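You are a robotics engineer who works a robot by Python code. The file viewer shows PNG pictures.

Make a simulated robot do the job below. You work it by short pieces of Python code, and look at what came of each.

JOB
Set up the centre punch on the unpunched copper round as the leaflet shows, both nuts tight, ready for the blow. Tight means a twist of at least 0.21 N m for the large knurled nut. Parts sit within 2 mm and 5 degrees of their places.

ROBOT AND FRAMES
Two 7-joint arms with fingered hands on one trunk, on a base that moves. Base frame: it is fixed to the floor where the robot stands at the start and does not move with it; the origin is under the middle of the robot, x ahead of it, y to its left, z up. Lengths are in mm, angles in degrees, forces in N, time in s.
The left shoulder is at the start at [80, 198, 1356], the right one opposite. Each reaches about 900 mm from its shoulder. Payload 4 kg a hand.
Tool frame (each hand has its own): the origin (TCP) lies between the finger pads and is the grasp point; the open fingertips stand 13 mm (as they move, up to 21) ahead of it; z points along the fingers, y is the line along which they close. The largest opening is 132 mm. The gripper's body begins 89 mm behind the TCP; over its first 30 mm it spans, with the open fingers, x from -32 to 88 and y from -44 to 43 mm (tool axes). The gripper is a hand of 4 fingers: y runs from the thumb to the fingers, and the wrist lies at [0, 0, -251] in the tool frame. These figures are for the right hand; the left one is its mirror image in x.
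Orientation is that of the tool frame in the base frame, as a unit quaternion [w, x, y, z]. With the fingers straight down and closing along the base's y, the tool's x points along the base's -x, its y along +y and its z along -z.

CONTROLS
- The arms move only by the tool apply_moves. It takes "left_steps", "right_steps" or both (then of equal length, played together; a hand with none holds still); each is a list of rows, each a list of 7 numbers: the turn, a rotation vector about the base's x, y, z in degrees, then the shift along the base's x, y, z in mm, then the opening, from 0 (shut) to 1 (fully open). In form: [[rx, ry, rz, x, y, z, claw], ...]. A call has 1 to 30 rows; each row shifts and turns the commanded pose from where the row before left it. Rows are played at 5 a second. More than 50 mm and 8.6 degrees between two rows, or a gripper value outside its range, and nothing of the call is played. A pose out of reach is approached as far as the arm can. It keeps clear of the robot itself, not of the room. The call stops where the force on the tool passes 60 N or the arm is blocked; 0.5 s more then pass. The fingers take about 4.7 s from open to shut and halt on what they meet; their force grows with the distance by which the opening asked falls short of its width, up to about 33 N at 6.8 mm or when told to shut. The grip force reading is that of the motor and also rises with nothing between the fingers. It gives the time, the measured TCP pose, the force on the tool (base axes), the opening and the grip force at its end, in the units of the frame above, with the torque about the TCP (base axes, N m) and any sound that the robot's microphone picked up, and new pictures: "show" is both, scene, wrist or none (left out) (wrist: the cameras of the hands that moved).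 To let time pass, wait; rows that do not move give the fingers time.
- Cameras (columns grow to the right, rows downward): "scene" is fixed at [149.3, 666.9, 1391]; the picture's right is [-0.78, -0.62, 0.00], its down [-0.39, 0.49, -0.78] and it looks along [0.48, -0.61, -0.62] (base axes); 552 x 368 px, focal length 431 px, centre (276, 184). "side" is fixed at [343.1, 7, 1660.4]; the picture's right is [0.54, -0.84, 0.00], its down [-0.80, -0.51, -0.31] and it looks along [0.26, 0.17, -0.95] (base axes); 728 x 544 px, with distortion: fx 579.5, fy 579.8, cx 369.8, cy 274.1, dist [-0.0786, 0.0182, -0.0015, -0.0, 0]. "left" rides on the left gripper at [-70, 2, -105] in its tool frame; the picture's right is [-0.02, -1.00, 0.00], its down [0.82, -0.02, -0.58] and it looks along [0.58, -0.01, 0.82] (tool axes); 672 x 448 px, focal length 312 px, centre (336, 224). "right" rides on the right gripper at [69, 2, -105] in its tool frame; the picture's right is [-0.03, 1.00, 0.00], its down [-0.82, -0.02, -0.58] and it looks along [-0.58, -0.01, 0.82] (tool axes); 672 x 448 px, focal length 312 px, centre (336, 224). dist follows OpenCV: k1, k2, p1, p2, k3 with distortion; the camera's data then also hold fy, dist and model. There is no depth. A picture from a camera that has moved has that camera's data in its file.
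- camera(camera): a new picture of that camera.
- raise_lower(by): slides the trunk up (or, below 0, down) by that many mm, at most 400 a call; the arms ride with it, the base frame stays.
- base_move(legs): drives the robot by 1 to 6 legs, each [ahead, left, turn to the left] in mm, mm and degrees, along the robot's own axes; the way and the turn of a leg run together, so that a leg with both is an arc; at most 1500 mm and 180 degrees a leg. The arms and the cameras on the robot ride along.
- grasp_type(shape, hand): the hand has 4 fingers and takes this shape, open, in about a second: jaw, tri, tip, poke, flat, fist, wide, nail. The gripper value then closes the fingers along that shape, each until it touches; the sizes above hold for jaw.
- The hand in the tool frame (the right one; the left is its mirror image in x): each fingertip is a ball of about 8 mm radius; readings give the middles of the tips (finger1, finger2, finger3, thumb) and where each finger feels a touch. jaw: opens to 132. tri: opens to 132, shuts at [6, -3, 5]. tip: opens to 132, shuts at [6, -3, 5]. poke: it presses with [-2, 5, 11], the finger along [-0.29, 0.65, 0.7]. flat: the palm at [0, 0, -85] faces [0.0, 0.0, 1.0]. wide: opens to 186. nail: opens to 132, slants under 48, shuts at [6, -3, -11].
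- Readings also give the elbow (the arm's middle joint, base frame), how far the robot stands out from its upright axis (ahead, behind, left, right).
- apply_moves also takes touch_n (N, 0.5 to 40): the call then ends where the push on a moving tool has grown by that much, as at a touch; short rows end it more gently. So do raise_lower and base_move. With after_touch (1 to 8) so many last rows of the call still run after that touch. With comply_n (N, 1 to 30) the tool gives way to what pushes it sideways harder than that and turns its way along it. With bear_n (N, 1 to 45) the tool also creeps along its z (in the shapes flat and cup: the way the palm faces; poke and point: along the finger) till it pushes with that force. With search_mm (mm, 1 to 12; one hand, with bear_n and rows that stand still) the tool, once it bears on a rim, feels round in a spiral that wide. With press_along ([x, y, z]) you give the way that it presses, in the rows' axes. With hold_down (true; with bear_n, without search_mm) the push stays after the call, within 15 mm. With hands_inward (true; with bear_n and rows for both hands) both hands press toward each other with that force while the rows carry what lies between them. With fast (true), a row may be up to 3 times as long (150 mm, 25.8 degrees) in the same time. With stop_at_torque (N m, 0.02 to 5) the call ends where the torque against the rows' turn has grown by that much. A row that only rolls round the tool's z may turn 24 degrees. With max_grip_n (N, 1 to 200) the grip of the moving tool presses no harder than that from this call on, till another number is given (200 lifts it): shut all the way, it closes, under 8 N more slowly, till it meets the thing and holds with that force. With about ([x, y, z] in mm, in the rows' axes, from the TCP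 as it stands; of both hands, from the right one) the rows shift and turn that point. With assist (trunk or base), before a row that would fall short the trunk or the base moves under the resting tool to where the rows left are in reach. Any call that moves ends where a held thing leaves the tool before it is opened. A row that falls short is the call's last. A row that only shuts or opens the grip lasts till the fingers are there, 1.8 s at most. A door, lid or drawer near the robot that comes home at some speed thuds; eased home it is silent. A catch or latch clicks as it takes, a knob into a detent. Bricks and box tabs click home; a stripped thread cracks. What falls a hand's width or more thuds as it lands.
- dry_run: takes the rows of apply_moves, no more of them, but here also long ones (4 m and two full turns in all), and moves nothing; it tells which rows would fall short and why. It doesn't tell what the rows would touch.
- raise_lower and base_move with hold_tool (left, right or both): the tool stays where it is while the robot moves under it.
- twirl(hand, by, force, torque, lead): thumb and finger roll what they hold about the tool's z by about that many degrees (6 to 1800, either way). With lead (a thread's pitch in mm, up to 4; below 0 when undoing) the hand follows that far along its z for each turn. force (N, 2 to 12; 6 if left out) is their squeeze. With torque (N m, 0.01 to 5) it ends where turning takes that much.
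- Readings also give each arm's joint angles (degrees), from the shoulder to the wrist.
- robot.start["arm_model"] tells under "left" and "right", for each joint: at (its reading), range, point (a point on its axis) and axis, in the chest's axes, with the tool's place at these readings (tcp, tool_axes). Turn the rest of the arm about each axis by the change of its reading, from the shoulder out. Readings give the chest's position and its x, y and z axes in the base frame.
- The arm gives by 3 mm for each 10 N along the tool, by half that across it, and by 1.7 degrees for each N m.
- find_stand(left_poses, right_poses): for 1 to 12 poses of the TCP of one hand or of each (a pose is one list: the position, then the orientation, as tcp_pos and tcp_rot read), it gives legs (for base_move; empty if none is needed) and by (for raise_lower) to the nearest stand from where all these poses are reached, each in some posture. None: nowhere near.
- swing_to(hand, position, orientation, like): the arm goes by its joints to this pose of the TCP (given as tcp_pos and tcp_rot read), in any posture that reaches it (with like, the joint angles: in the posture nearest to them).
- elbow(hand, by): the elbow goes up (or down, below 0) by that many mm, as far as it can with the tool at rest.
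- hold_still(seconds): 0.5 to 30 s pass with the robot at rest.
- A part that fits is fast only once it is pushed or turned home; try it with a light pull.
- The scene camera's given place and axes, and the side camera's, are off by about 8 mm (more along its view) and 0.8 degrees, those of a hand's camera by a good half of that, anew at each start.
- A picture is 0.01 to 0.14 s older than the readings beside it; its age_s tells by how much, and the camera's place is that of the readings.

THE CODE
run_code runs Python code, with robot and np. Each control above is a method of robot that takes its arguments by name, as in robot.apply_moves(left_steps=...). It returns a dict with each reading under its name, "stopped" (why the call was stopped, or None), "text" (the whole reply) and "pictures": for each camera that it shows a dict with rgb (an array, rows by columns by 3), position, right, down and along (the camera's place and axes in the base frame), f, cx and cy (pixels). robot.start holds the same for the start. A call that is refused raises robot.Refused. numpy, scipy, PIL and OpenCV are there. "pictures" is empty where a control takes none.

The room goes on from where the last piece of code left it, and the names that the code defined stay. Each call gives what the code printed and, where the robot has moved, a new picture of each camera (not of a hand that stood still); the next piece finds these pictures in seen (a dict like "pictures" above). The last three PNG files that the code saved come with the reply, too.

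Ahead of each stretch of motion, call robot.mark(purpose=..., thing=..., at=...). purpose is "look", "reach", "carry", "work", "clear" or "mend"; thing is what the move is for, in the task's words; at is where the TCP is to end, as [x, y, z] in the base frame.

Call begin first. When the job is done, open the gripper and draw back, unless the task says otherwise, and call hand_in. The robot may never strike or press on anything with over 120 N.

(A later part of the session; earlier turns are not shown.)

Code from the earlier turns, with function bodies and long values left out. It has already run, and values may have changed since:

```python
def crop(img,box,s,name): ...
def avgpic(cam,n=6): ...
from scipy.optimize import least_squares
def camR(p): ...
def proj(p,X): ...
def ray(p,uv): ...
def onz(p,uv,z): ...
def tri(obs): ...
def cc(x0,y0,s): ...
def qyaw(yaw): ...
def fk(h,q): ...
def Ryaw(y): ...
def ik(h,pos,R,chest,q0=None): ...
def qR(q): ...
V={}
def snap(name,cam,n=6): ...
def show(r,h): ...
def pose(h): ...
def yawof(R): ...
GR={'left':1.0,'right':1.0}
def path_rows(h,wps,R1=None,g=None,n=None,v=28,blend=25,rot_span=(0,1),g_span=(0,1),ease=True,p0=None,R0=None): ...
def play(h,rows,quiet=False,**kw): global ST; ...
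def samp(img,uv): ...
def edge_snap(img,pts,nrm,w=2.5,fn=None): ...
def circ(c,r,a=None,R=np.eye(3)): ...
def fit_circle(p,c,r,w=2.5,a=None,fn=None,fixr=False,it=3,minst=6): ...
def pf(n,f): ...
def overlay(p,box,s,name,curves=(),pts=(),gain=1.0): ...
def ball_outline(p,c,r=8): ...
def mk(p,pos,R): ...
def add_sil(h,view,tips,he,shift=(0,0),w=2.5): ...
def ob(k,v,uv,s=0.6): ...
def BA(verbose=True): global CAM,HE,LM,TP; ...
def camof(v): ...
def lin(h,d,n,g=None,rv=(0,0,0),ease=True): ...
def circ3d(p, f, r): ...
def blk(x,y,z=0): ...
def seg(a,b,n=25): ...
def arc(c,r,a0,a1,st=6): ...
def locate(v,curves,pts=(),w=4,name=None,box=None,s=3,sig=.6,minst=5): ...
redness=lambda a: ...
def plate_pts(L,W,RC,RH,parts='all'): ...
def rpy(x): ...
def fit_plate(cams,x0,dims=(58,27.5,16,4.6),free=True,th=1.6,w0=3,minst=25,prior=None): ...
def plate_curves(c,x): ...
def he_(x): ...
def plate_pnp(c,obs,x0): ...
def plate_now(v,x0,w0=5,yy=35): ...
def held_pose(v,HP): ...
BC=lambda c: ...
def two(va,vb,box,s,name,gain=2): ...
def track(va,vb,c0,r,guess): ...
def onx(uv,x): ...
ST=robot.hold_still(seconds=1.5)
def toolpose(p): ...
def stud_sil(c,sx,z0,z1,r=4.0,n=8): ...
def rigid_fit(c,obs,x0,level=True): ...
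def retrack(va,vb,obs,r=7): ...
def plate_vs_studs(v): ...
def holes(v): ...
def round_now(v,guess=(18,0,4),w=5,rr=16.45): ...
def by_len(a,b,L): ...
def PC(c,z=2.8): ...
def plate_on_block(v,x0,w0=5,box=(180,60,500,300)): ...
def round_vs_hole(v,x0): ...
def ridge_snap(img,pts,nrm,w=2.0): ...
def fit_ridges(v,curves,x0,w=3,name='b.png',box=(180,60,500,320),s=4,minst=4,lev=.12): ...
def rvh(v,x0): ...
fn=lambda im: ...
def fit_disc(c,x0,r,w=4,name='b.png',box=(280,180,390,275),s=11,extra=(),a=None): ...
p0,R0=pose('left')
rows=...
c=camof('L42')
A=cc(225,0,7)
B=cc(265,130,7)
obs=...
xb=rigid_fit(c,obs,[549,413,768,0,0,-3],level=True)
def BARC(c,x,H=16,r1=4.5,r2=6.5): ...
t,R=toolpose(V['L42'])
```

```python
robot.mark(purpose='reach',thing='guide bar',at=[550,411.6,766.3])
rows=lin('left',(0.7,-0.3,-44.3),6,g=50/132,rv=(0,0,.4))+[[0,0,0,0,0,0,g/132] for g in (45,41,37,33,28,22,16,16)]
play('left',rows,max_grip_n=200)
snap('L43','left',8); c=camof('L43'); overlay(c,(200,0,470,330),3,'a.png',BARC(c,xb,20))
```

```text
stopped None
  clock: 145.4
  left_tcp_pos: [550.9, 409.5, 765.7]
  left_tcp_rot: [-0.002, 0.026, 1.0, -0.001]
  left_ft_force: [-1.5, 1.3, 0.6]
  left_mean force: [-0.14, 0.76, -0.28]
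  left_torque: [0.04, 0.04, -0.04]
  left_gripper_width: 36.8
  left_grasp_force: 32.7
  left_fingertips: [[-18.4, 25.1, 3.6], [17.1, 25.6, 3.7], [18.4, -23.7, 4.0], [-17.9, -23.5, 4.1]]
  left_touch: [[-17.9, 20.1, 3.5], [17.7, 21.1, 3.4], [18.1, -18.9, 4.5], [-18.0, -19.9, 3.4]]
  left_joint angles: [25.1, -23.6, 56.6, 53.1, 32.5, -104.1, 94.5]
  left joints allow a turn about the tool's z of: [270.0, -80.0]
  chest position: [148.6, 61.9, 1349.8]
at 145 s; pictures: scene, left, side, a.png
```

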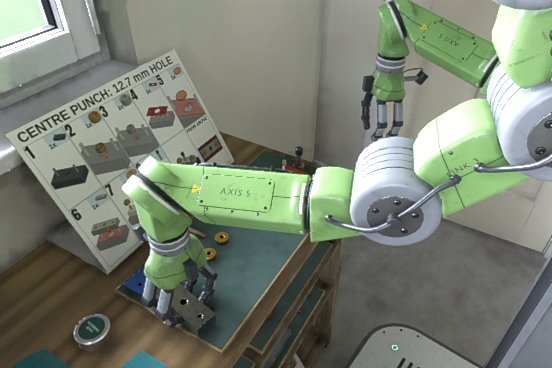

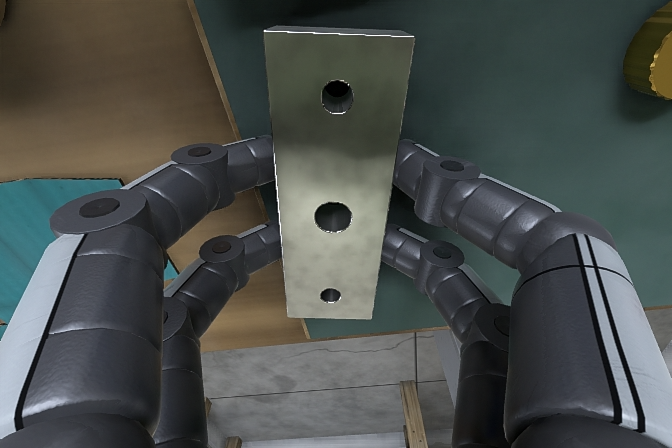

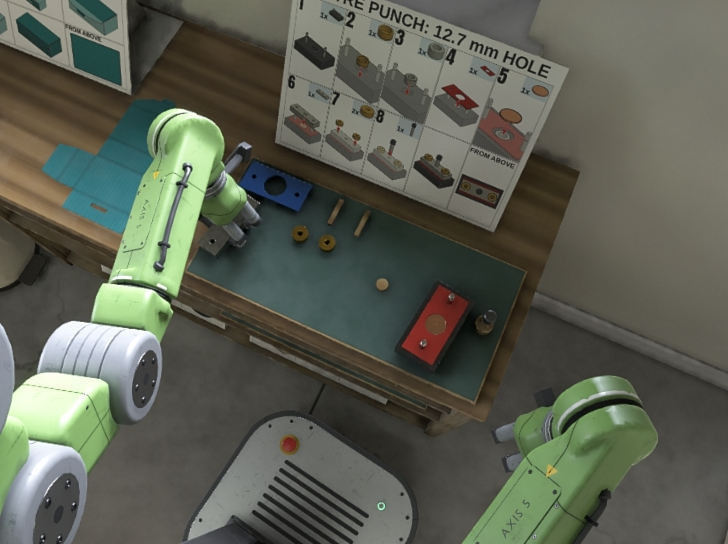

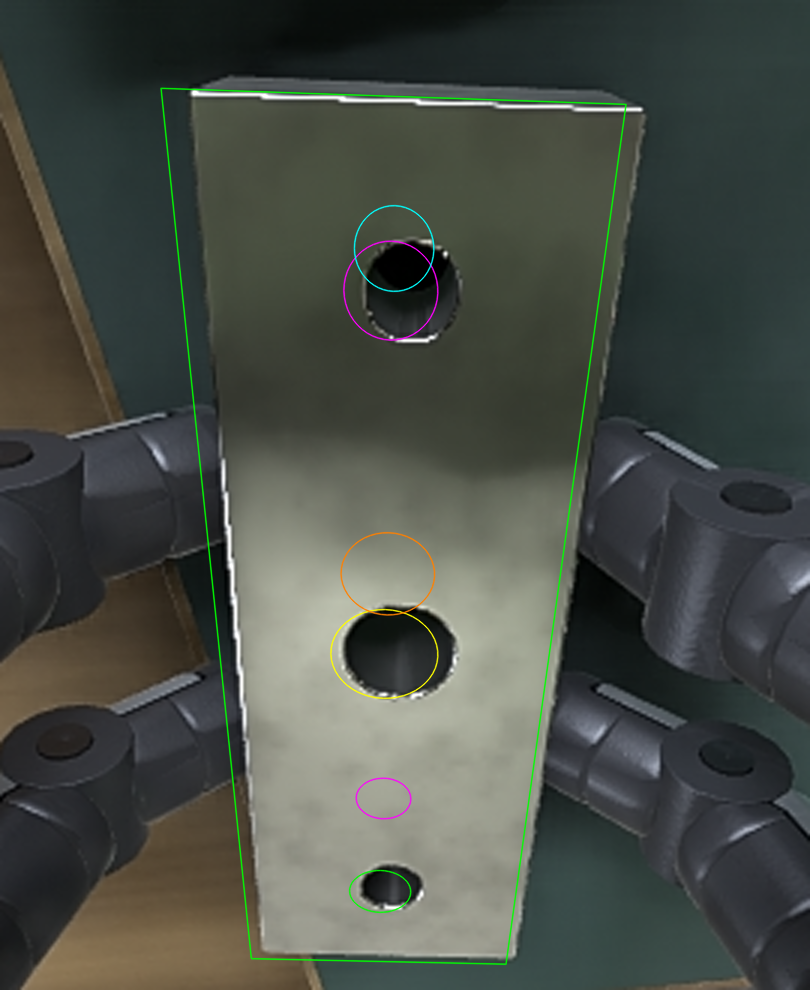

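```python
robot.mark(purpose='carry',thing='guide bar',at=[582.2,30,801])
p0,R0=pose('left')
rows=path_rows('left',[p0+[-2,0,50],(560,300,858),(581,50,860),(582.2,30.3,845)],Ryaw(0.4),n=28,blend=30,rot_span=(.2,.9))
print(robot.dry_run(left_steps=rows+[[0,0,0,0,0,-45,GR['left']]])['text'])
play('left',rows)
snap('L44','left',8); snap('R23','right',8); crop(V['R23']['rgb'],(280,290,480,448),6,'c.png')
c=camof('L44'); overlay(c,(200,0,470,330),4,'a.png',BC(c)+PC(c),gain=1.5)
```

```text
every row is in reach
left fingertips at the last pose, as now bent (base frame): [[599.0, 57.0, 797.0], [563.0, 56.0, 797.0], [564.0, 7.0, 797.0], [600.0, 8.0, 797.0]]
stopped None
  clock: 151.9
  left_tcp_pos: [581.4, 32.5, 845.4]
  left_tcp_rot: [0.002, -0.005, 1.0, 0.002]
  left_ft_force: [0.2, 0.2, -7.8]
  left_torque: [0.04, -0.02, -0.01]
  left_gripper_width: 36.8
  left_grasp_force: 32.6
  left_fingertips: [[-18.4, 25.1, 3.6], [17.1, 25.6, 3.7], [18.4, -23.7, 4.0], [-17.9, -23.5, 4.1]]
  left_touch: [[-17.5, 20.0, 4.2], [18.2, 20.9, 4.3], [17.8, -18.7, 4.6], [-18.4, -19.7, 4.1]]
  left_joint angles: [-32.7, -16.4, 71.8, 36.8, 36.4, -112.5, 160.2]
  left joints allow a turn about the tool's z of: [340.0, -10.0]
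  chest position: [149.3, 59.5, 1349.5]
at 152 s; pictures: scene, left, side, c.png, a.png
```

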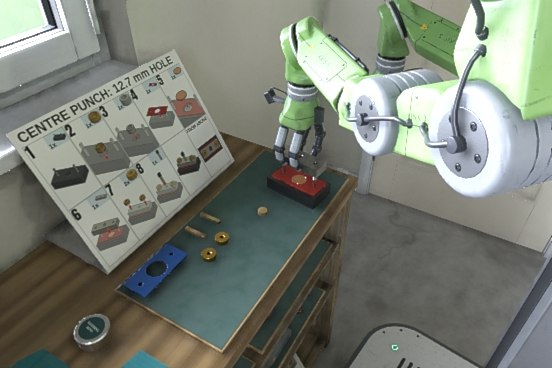

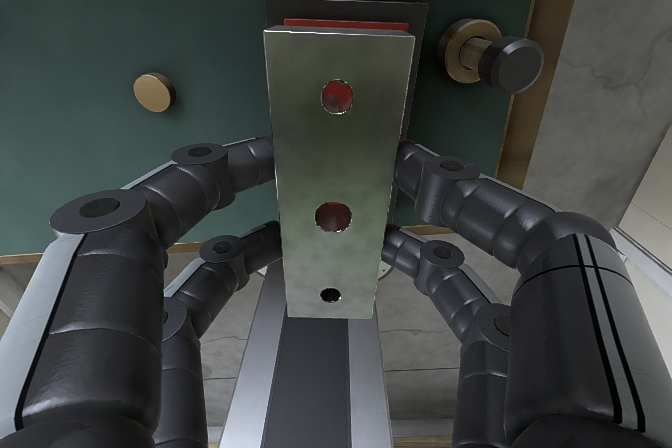

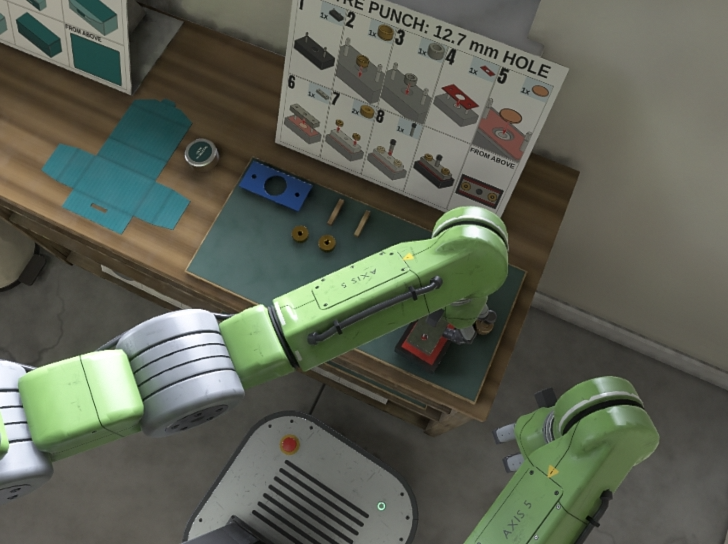

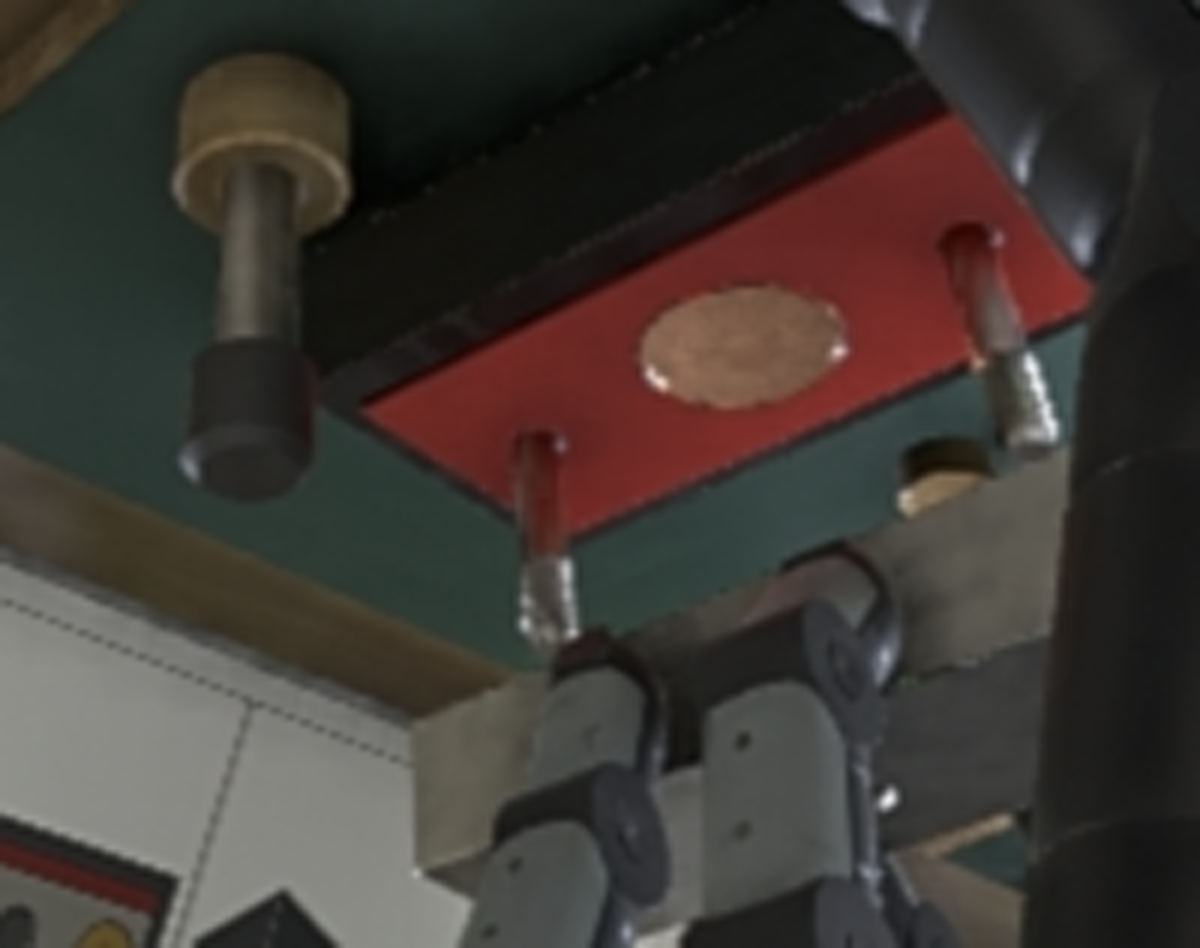

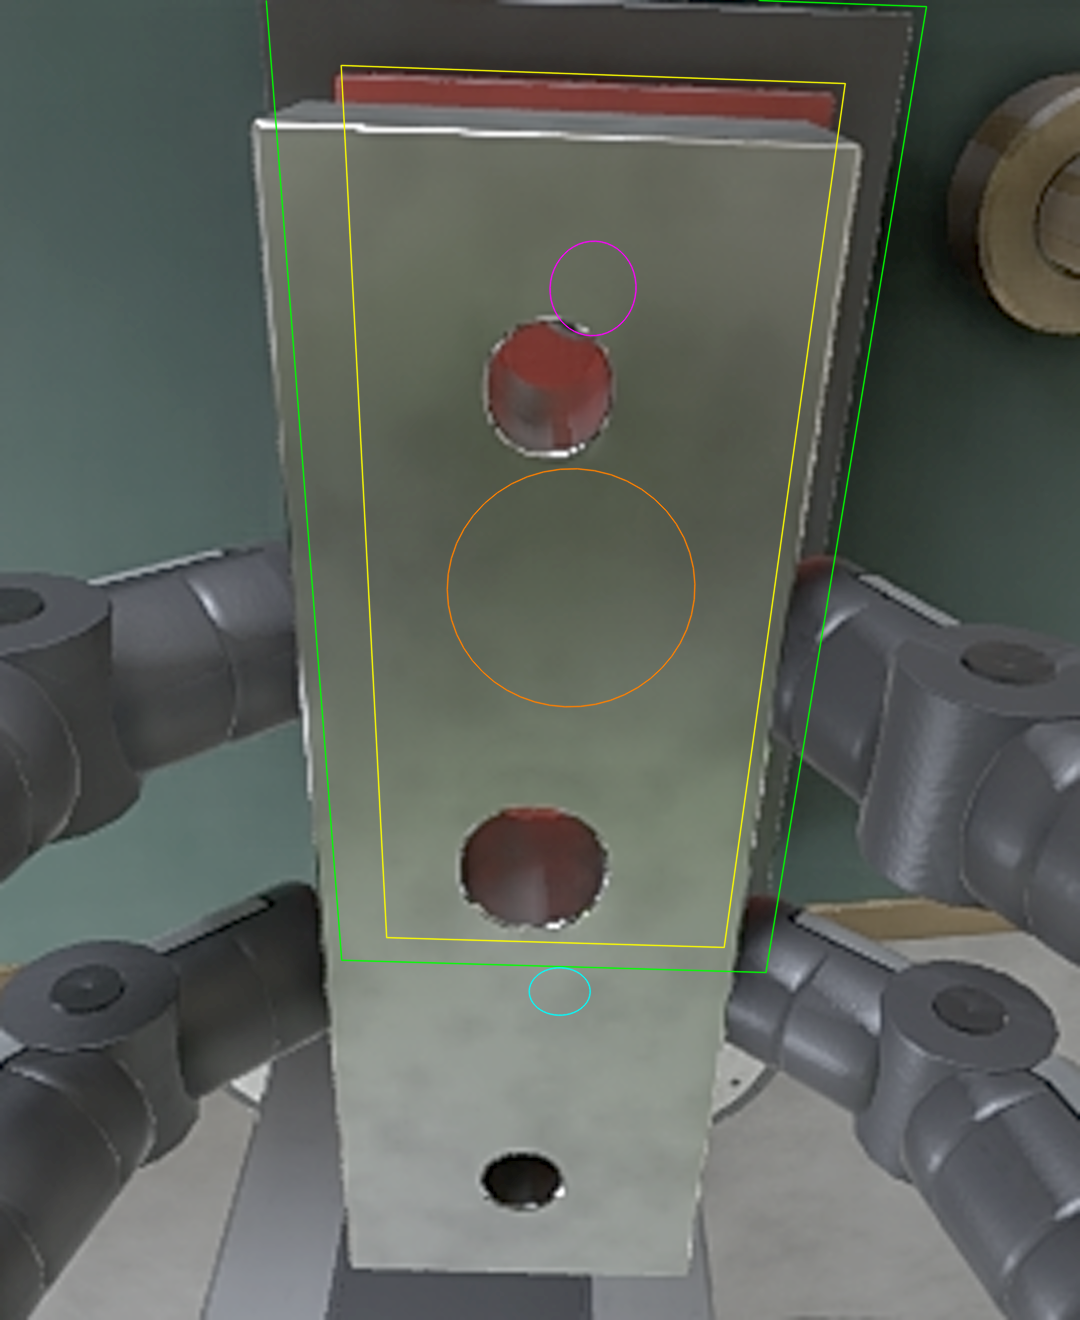

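```python
A=cc(200,0,4)
obs=[((58,20,0),A(251,120)),((58,-20,0),A(863,143)),((-58,20,0),A(349,1268)),((-58,-20,0),A(692,1277)),((42,0,0),A(549,387)),((0,0,0),A(534.5,867)),((-42,0,0),A(523,1181))]
xb=rigid_fit(c,obs,[581,34,849,0,0,0],level=False)
t,R=toolpose(V['L44']); BARH=(R.T@(xb[:3]-t),R.T@rpy(xb[3:])); print('bar in tool',BARH[0], 'tool z',np.degrees(R[:2,2]),yawof(R))
BR=[seg((64.7,-33,0),(64.7,-5,0),15),seg((62,-34.7,0),(5,-34.7,0),30),seg((-25,-34.7,0),(-48,-34.7,0),15),seg((63,34.7,0),(54,34.7,0),12)]
xk=fit_ridges('L44',BR,[582,31.5,780,0,0,.3],box=(240,0,450,240),s=5,minst=2,lev=.2)
print('block - bar',xk[:3]-xb[:3],xk[5]-xb[5])
def studoff(xk,xb):
    for a in (42,-42):
        s=rpy(xk[3:])@[a,0,35]+xk[:3]; h=rpy(xb[3:])@[a,0,-20]+xb[:3]; print(a,'stud top - hole bottom',s-h)
studoff(xk,xb)
overlay(c,(310,55,370,120),14,'a.png',[proj(c,circ(rpy(xk[3:])@[42,0,z]+xk[:3],r)) for z,r in((33.9,4),(35,2.9))]+BARC(c,xb,20)[1:3],gain=1.5)
```

```text
[580.5   34.81 848.65   0.09  -0.45   0.38] res [ 0.08 -0.21 -0.12 -0.19  0.79  0.13 -0.85  0.11  0.11  0.26 -0.17  0.14  0.16 -0.11]
bar in tool [ 0.57  0.3  -3.3 ] tool z [0.22 0.23] 0.6550723838062638
L44 fit [581.89  32.33 782.05  -0.    -0.03   0.22] n 62 med px 0.20
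block - bar [  1.39  -2.47 -66.6 ] -0.16830204659180004
42 stud top - hole bottom [  1.22  -2.63 -11.91]
-42 stud top - hole bottom [  1.21  -2.38 -11.29]
at 152 s; pictures: b.png, a.png
```

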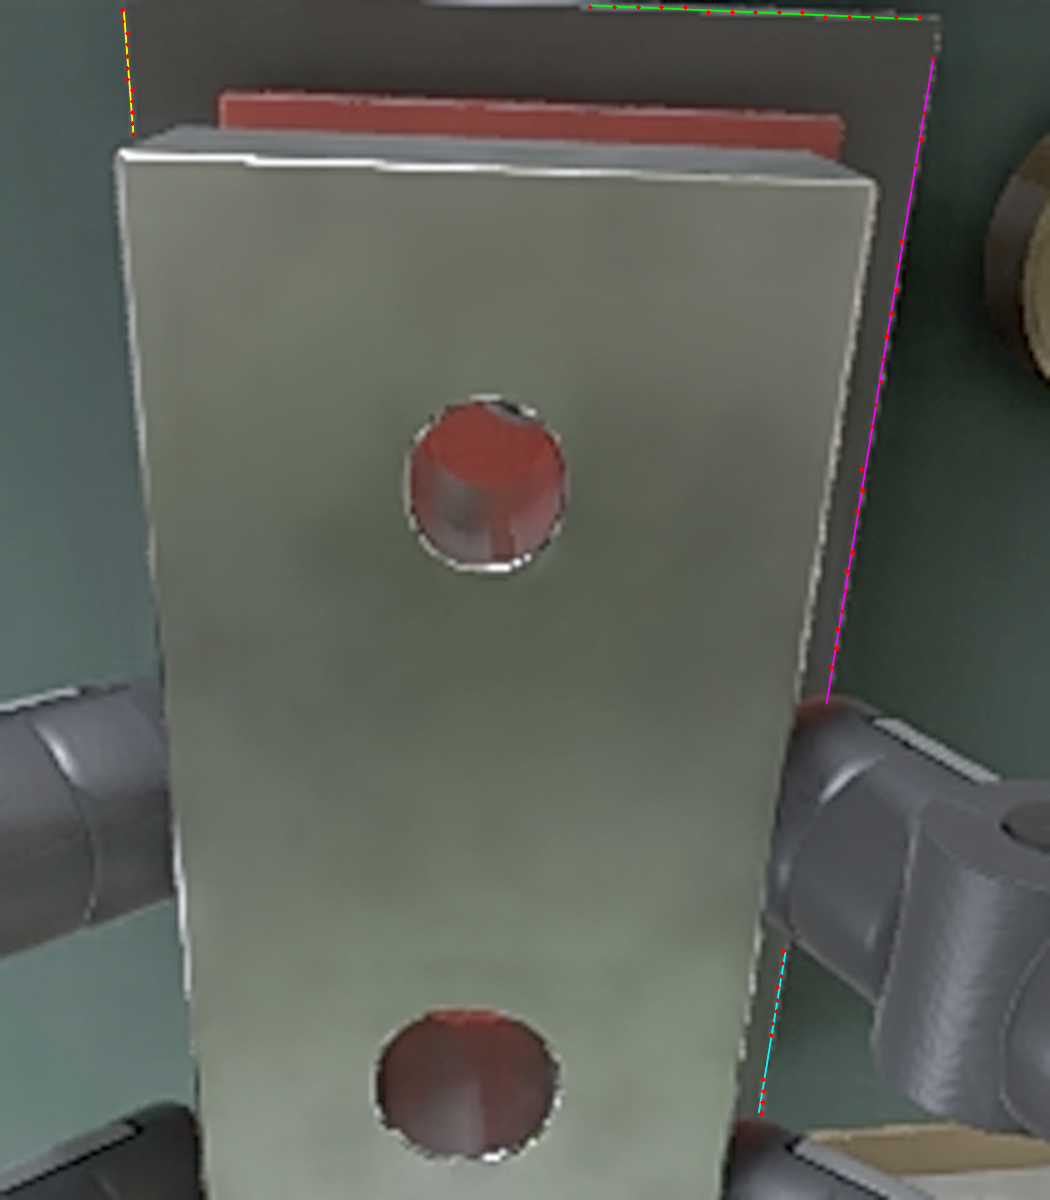

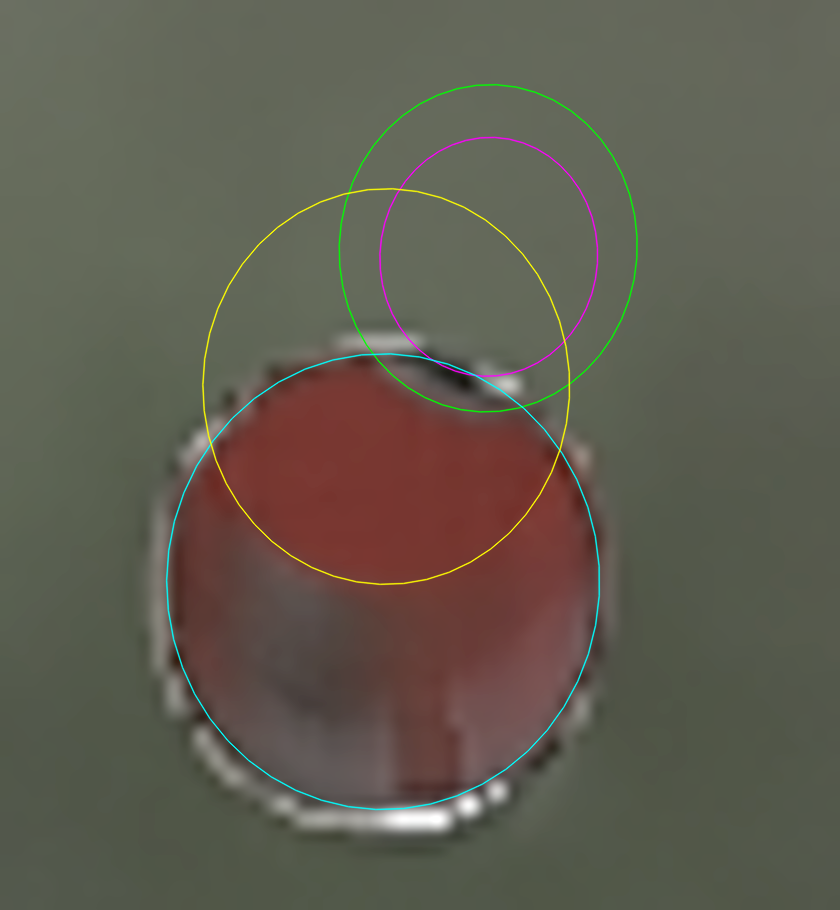

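```python
play('left',lin('left',(1.0,-2.1,-9),4,rv=(0,.25,-.12)))
def barcheck(v,xk,ext=True):
    snap(v,'left',8); c=camof(v); t,R=toolpose(V[v])
    Rb=R@BARH[1]; xb=np.r_[t+R@BARH[0],least_squares(lambda a:(rpy(a)-Rb).ravel(),[0,0,0]).x]
    xk=fit_ridges(v,BR,xk,box=(230,0,450,240),s=5,minst=2,lev=.2); studoff(xk,xb); print('bar',xb)
    overlay(c,(310,55,370,120),14,'a.png',[proj(c,circ(rpy(xk[3:])@[42,0,z]+xk[:3],r)) for z,r in((33.9,4),(35,2.9))]+BARC(c,xb,20)[1:3],gain=1.5)
    return xk,xb
BR=[seg((64.7,-33,0),(64.7,33,0),30),seg((62,-34.7,0),(15,-34.7,0),30),seg((-15,-34.7,0),(-35,-34.7,0),15),seg((63,34.7,0),(20,34.7,0),25)]
xk,xb=barcheck('L45',xk)
```

```text
stopped None
  clock: 153.0
  left_tcp_pos: [584.0, 29.5, 836.6]
  left_tcp_rot: [0.001, -0.006, 1.0, 0.003]
  left_ft_force: [-0.4, 0.3, -7.6]
  left_torque: [-0.01, 0.0, -0.03]
  left_gripper_width: 36.8
  left_grasp_force: 33.2
  left_fingertips: [[-18.4, 25.1, 3.6], [17.1, 25.6, 3.7], [18.4, -23.7, 4.0], [-17.9, -23.5, 4.1]]
  left_touch: [[-18.1, 19.9, 3.7], [17.8, 21.0, 4.2], [18.2, -19.5, 3.4], [-17.6, -19.7, 4.3]]
  left_joint angles: [-32.9, -14.7, 68.8, 37.4, 35.9, -111.6, 159.9]
  left joints allow a turn about the tool's z of: [340.0, -10.0]
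  chest position: [149.2, 59.5, 1349.5]
L45 fit [582.85  31.67 782.08  -0.     0.01   0.15] n 85 med px 0.21
42 stud top - hole bottom [-0.22 -0.19 -2.97]
-42 stud top - hole bottom [-0.22  0.16 -2.38]
bar [582.94  31.61 839.76   0.22  -0.38   0.38]
at 153 s; pictures: scene, left, side, b.png, a.png
```

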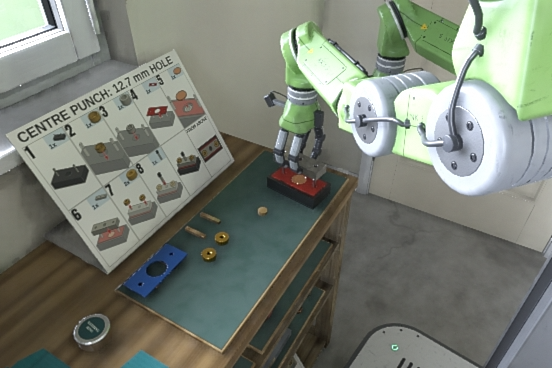

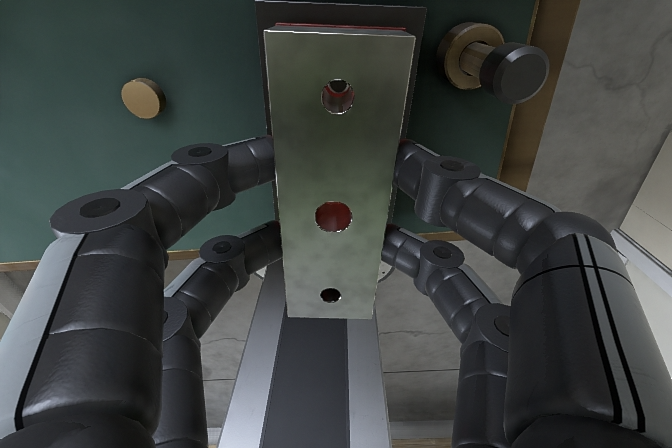

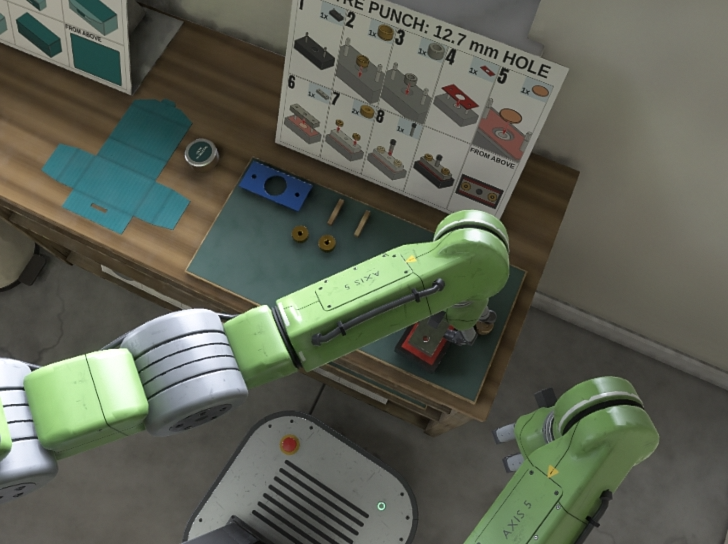

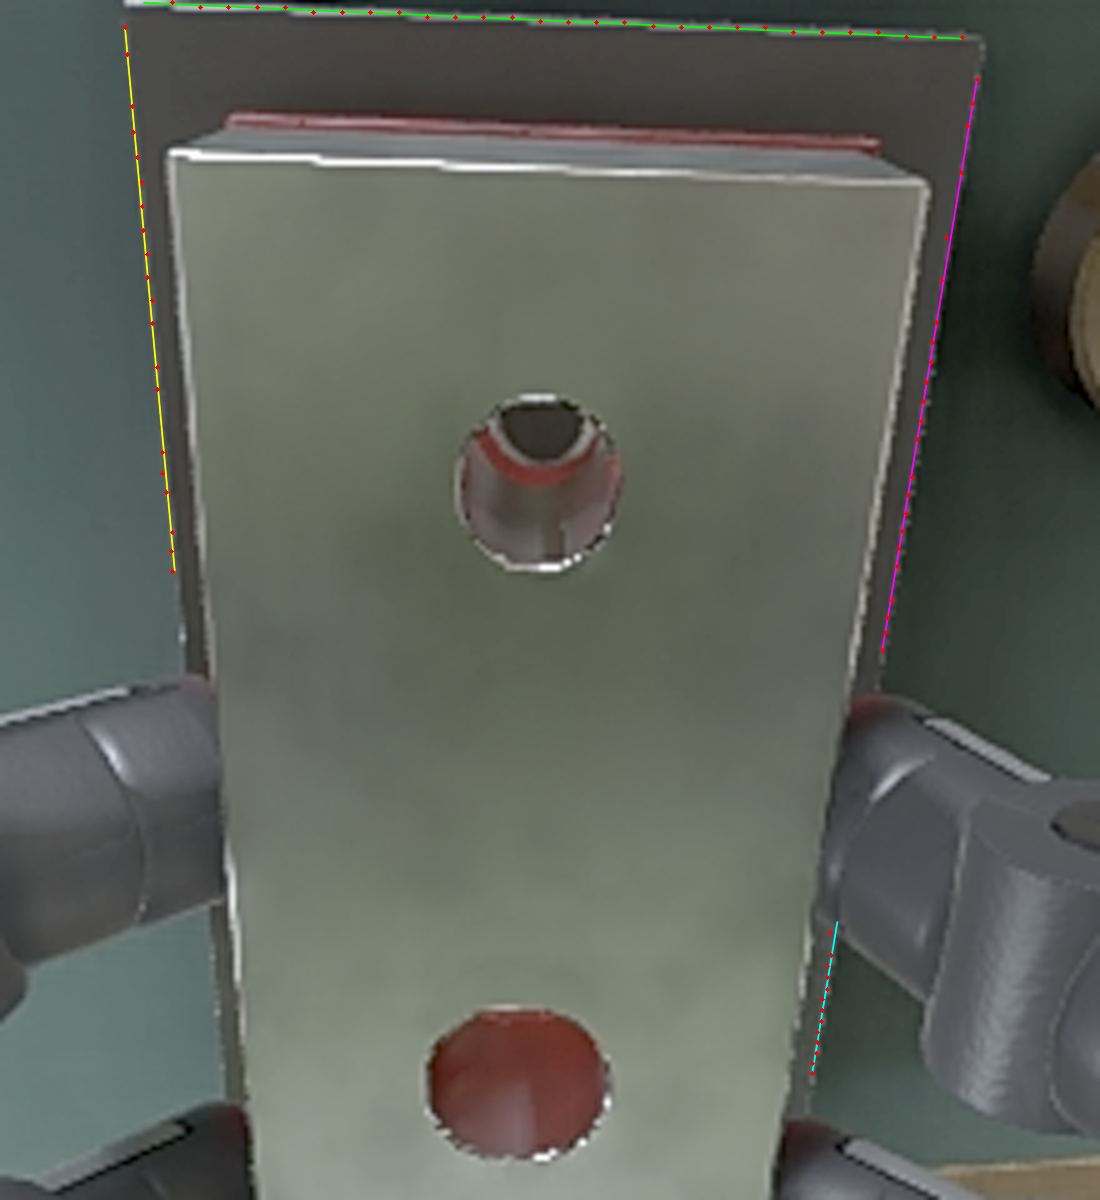

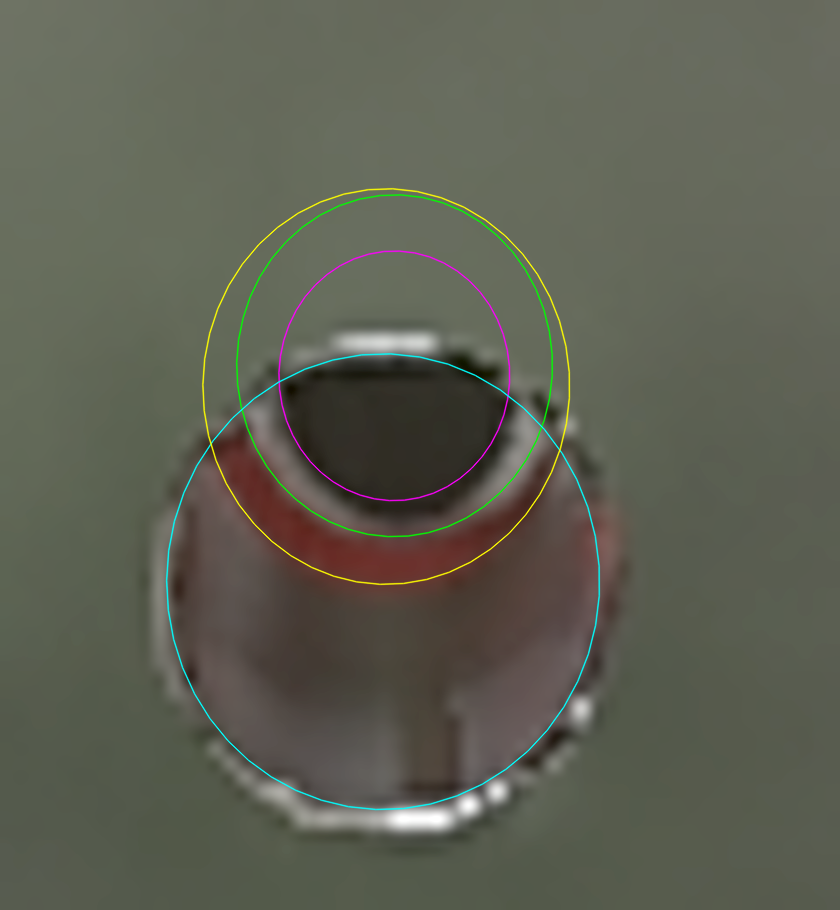

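```python
g=GR['left']
rows=[[0,0,0,0,0,-d,g] for d in (1.5,2,2,3,4,4.5,4.5,4.5,4,3,2,1.5,1.2,1,1)]
play('left',rows,touch_n=7)
xk,xb=barcheck('L46',xk); snap('R24','right',8); crop(V['R24']['rgb'],(280,290,480,448),6,'c.png')
```

```text
stopped None
  clock: 156.1
  left_tcp_pos: [582.7, 28.5, 800.8]
  left_tcp_rot: [0.003, -0.005, 1.0, 0.002]
  left_ft_force: [-0.3, 0.4, -0.3]
  left_torque: [-0.02, 0.05, -0.02]
  left_gripper_width: 36.8
  left_grasp_force: 32.7
  left_fingertips: [[-18.4, 25.1, 3.6], [17.1, 25.6, 3.7], [18.4, -23.7, 4.0], [-17.9, -23.5, 4.1]]
  left_touch: [[-17.8, 19.9, 4.3], [17.7, 21.0, 4.7], [18.4, -19.3, 3.9], [-18.2, -20.6, 3.6]]
  left_joint angles: [-33.0, -11.9, 62.6, 35.9, 32.6, -104.6, 156.6]
  left joints allow a turn about the tool's z of: [330.0, -20.0]
  chest position: [149.8, 59.0, 1348.6]
L46 fit [582.5   31.55 781.4   -0.    -0.01   0.28] n 66 med px 0.19
42 stud top - hole bottom [-0.07  0.69 32.95]
-42 stud top - hole bottom [-0.08  0.87 33.71]
bar [582.39  30.74 803.07   0.09  -0.53   0.4 ]
at 156 s; pictures: scene, left, side, b.png, a.png, c.png
```

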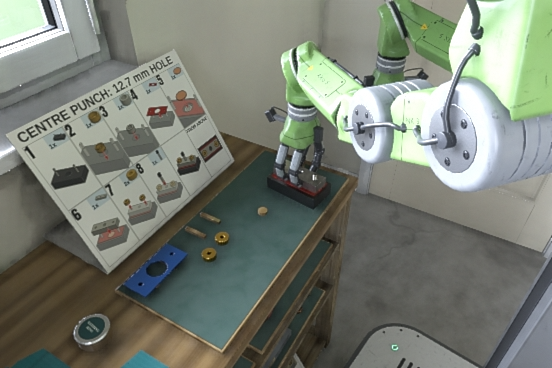

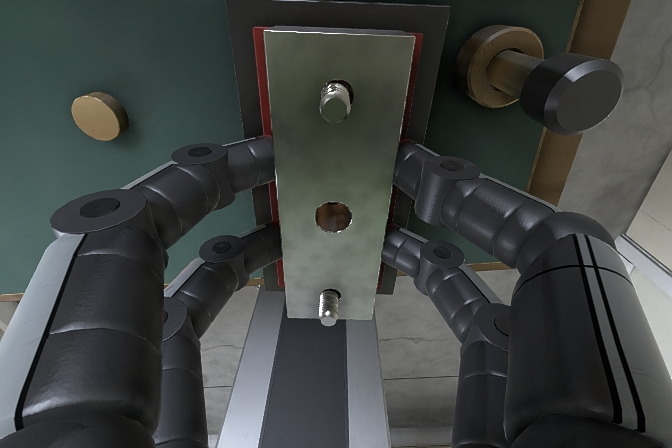

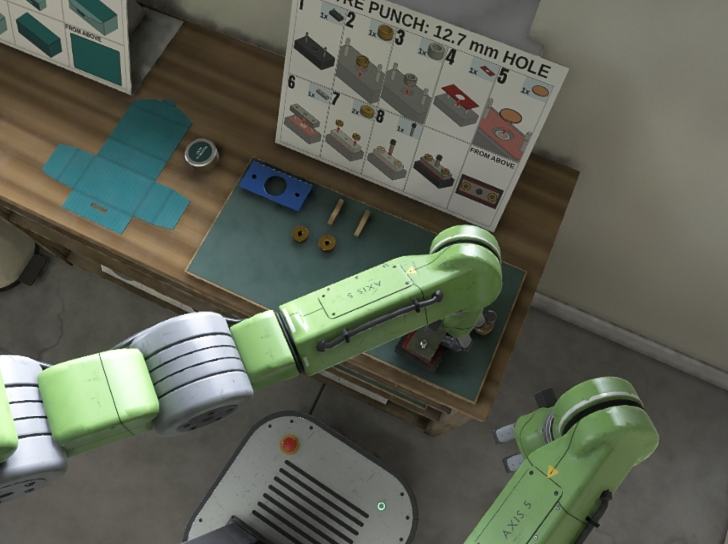

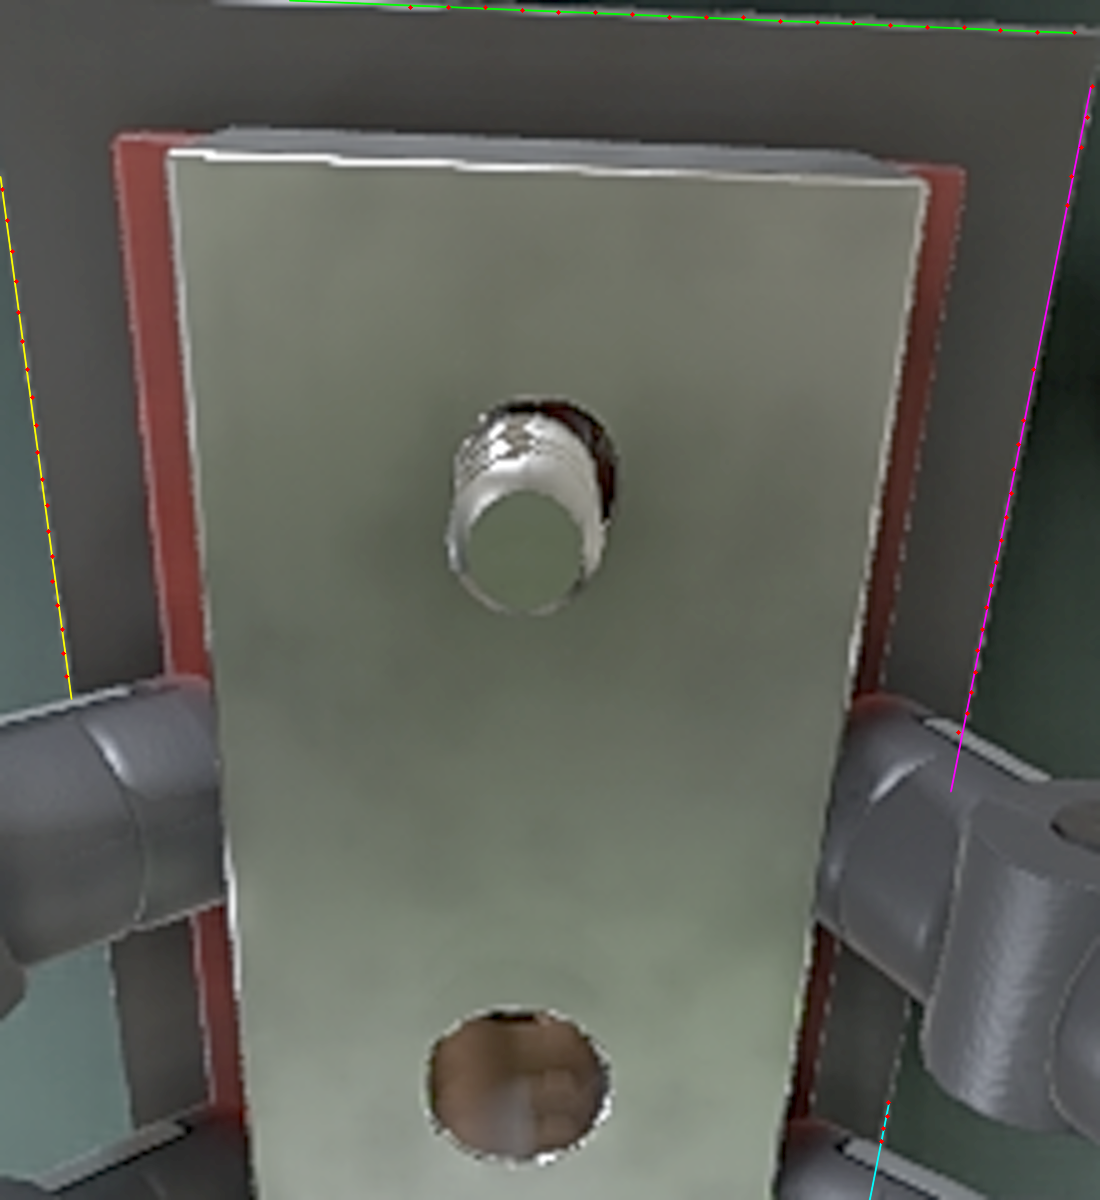

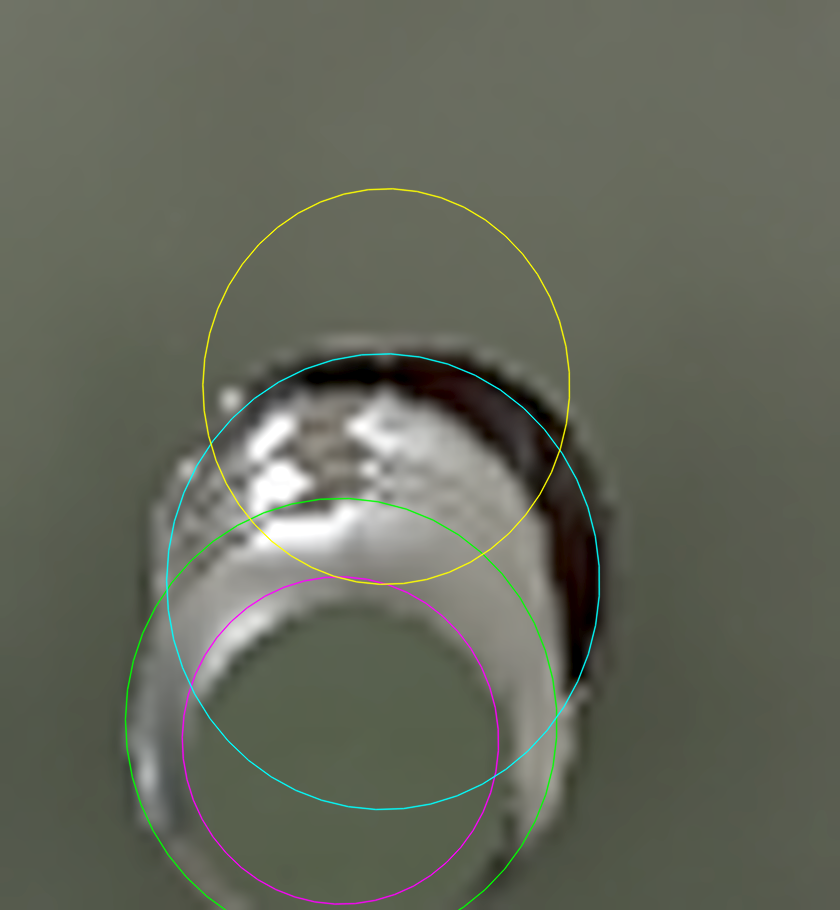

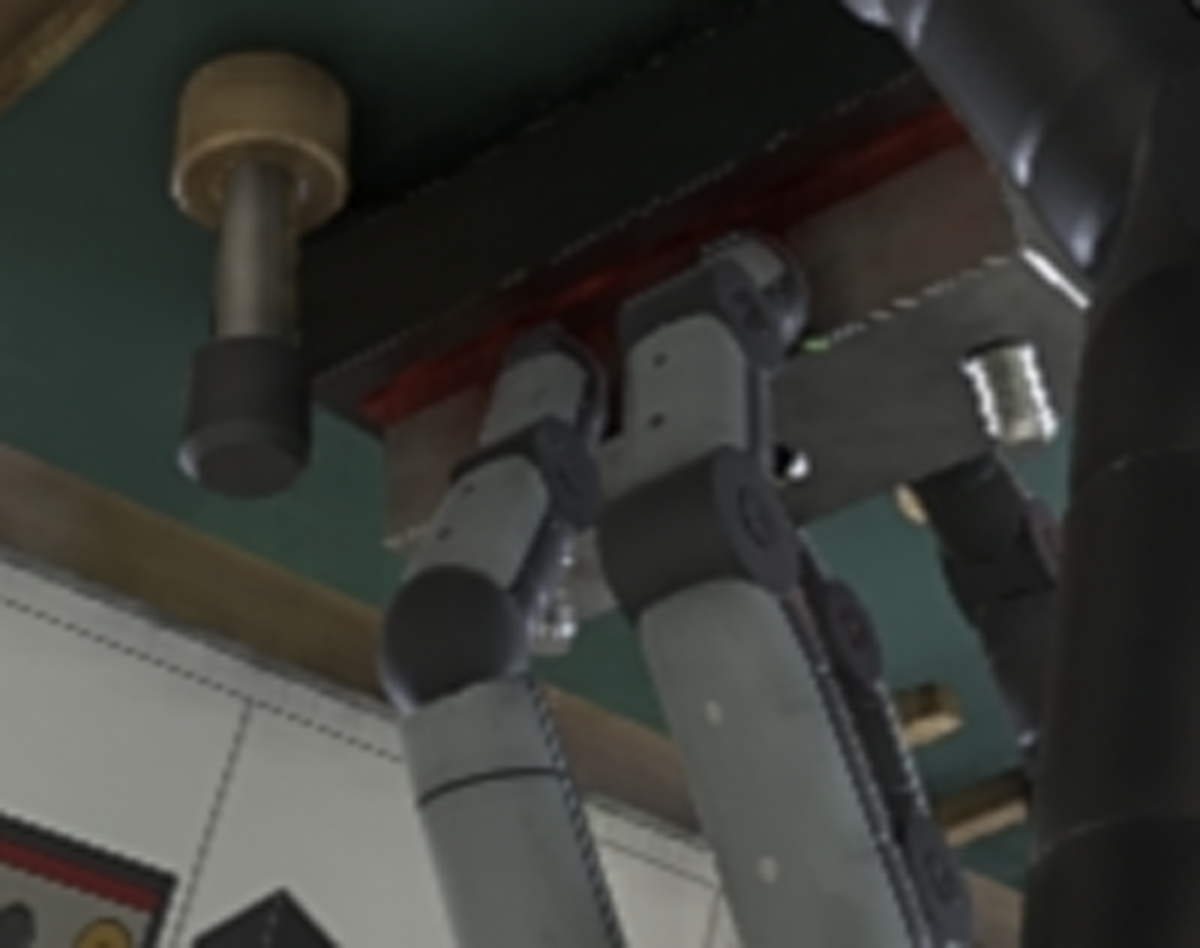

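```python
robot.mark(purpose='clear',thing='guide bar',at=[582.7,28.5,800.8])
play('left',[[0,0,0,0,0,0,g/132] for g in (30,38,45)],quiet=True); print(ST['left_gripper_width'],ST.get('left_touch'),ST['left_ft_force'])
robot.mark(purpose='reach',thing='first knurled nut',at=[611.5,253,765])
p0,R0=pose('left')
rows=path_rows('left',[p0+[0,0,58],(605,205,835),(611.5,252.5,795)],Ryaw(0),g=24/132,n=17,blend=24,g_span=(.3,.9))
play('left',rows)
snap('L47','left',8); snap('R25','right',8); crop(V['R25']['rgb'],(280,290,480,448),6,'c.png')
c=camof('L47'); overlay(c,(180,100,420,240),5,'a.png',[proj(c,circ([611.5,254.6,760],14)),proj(c,circ([601.2,301.7,760],14))],gain=1.4)
```

```text
43.7 None [0.0, -0.1, -0.3]
stopped None
  clock: 162.4
  left_tcp_pos: [611.4, 254.5, 791.0]
  left_tcp_rot: [-0.002, 0.0, 1.0, -0.004]
  left_ft_force: [-0.2, 0.2, -0.9]
  left_torque: [0.01, -0.01, 0.01]
  left_gripper_width: 23.9
  left_grasp_force: 0.0
  left_fingertips: [[-18.5, 20.1, 5.1], [17.9, 20.0, 4.8], [17.7, -20.3, 4.4], [-17.8, -19.7, 4.2]]
  left_joint angles: [-0.2, -21.3, 65.2, 43.6, 34.1, -106.4, 124.0]
  left joints allow a turn about the tool's z of: [300.0, -50.0]
  chest position: [149.0, 60.3, 1345.4]
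at 162 s; pictures: scene, left, side, c.png, a.png
```

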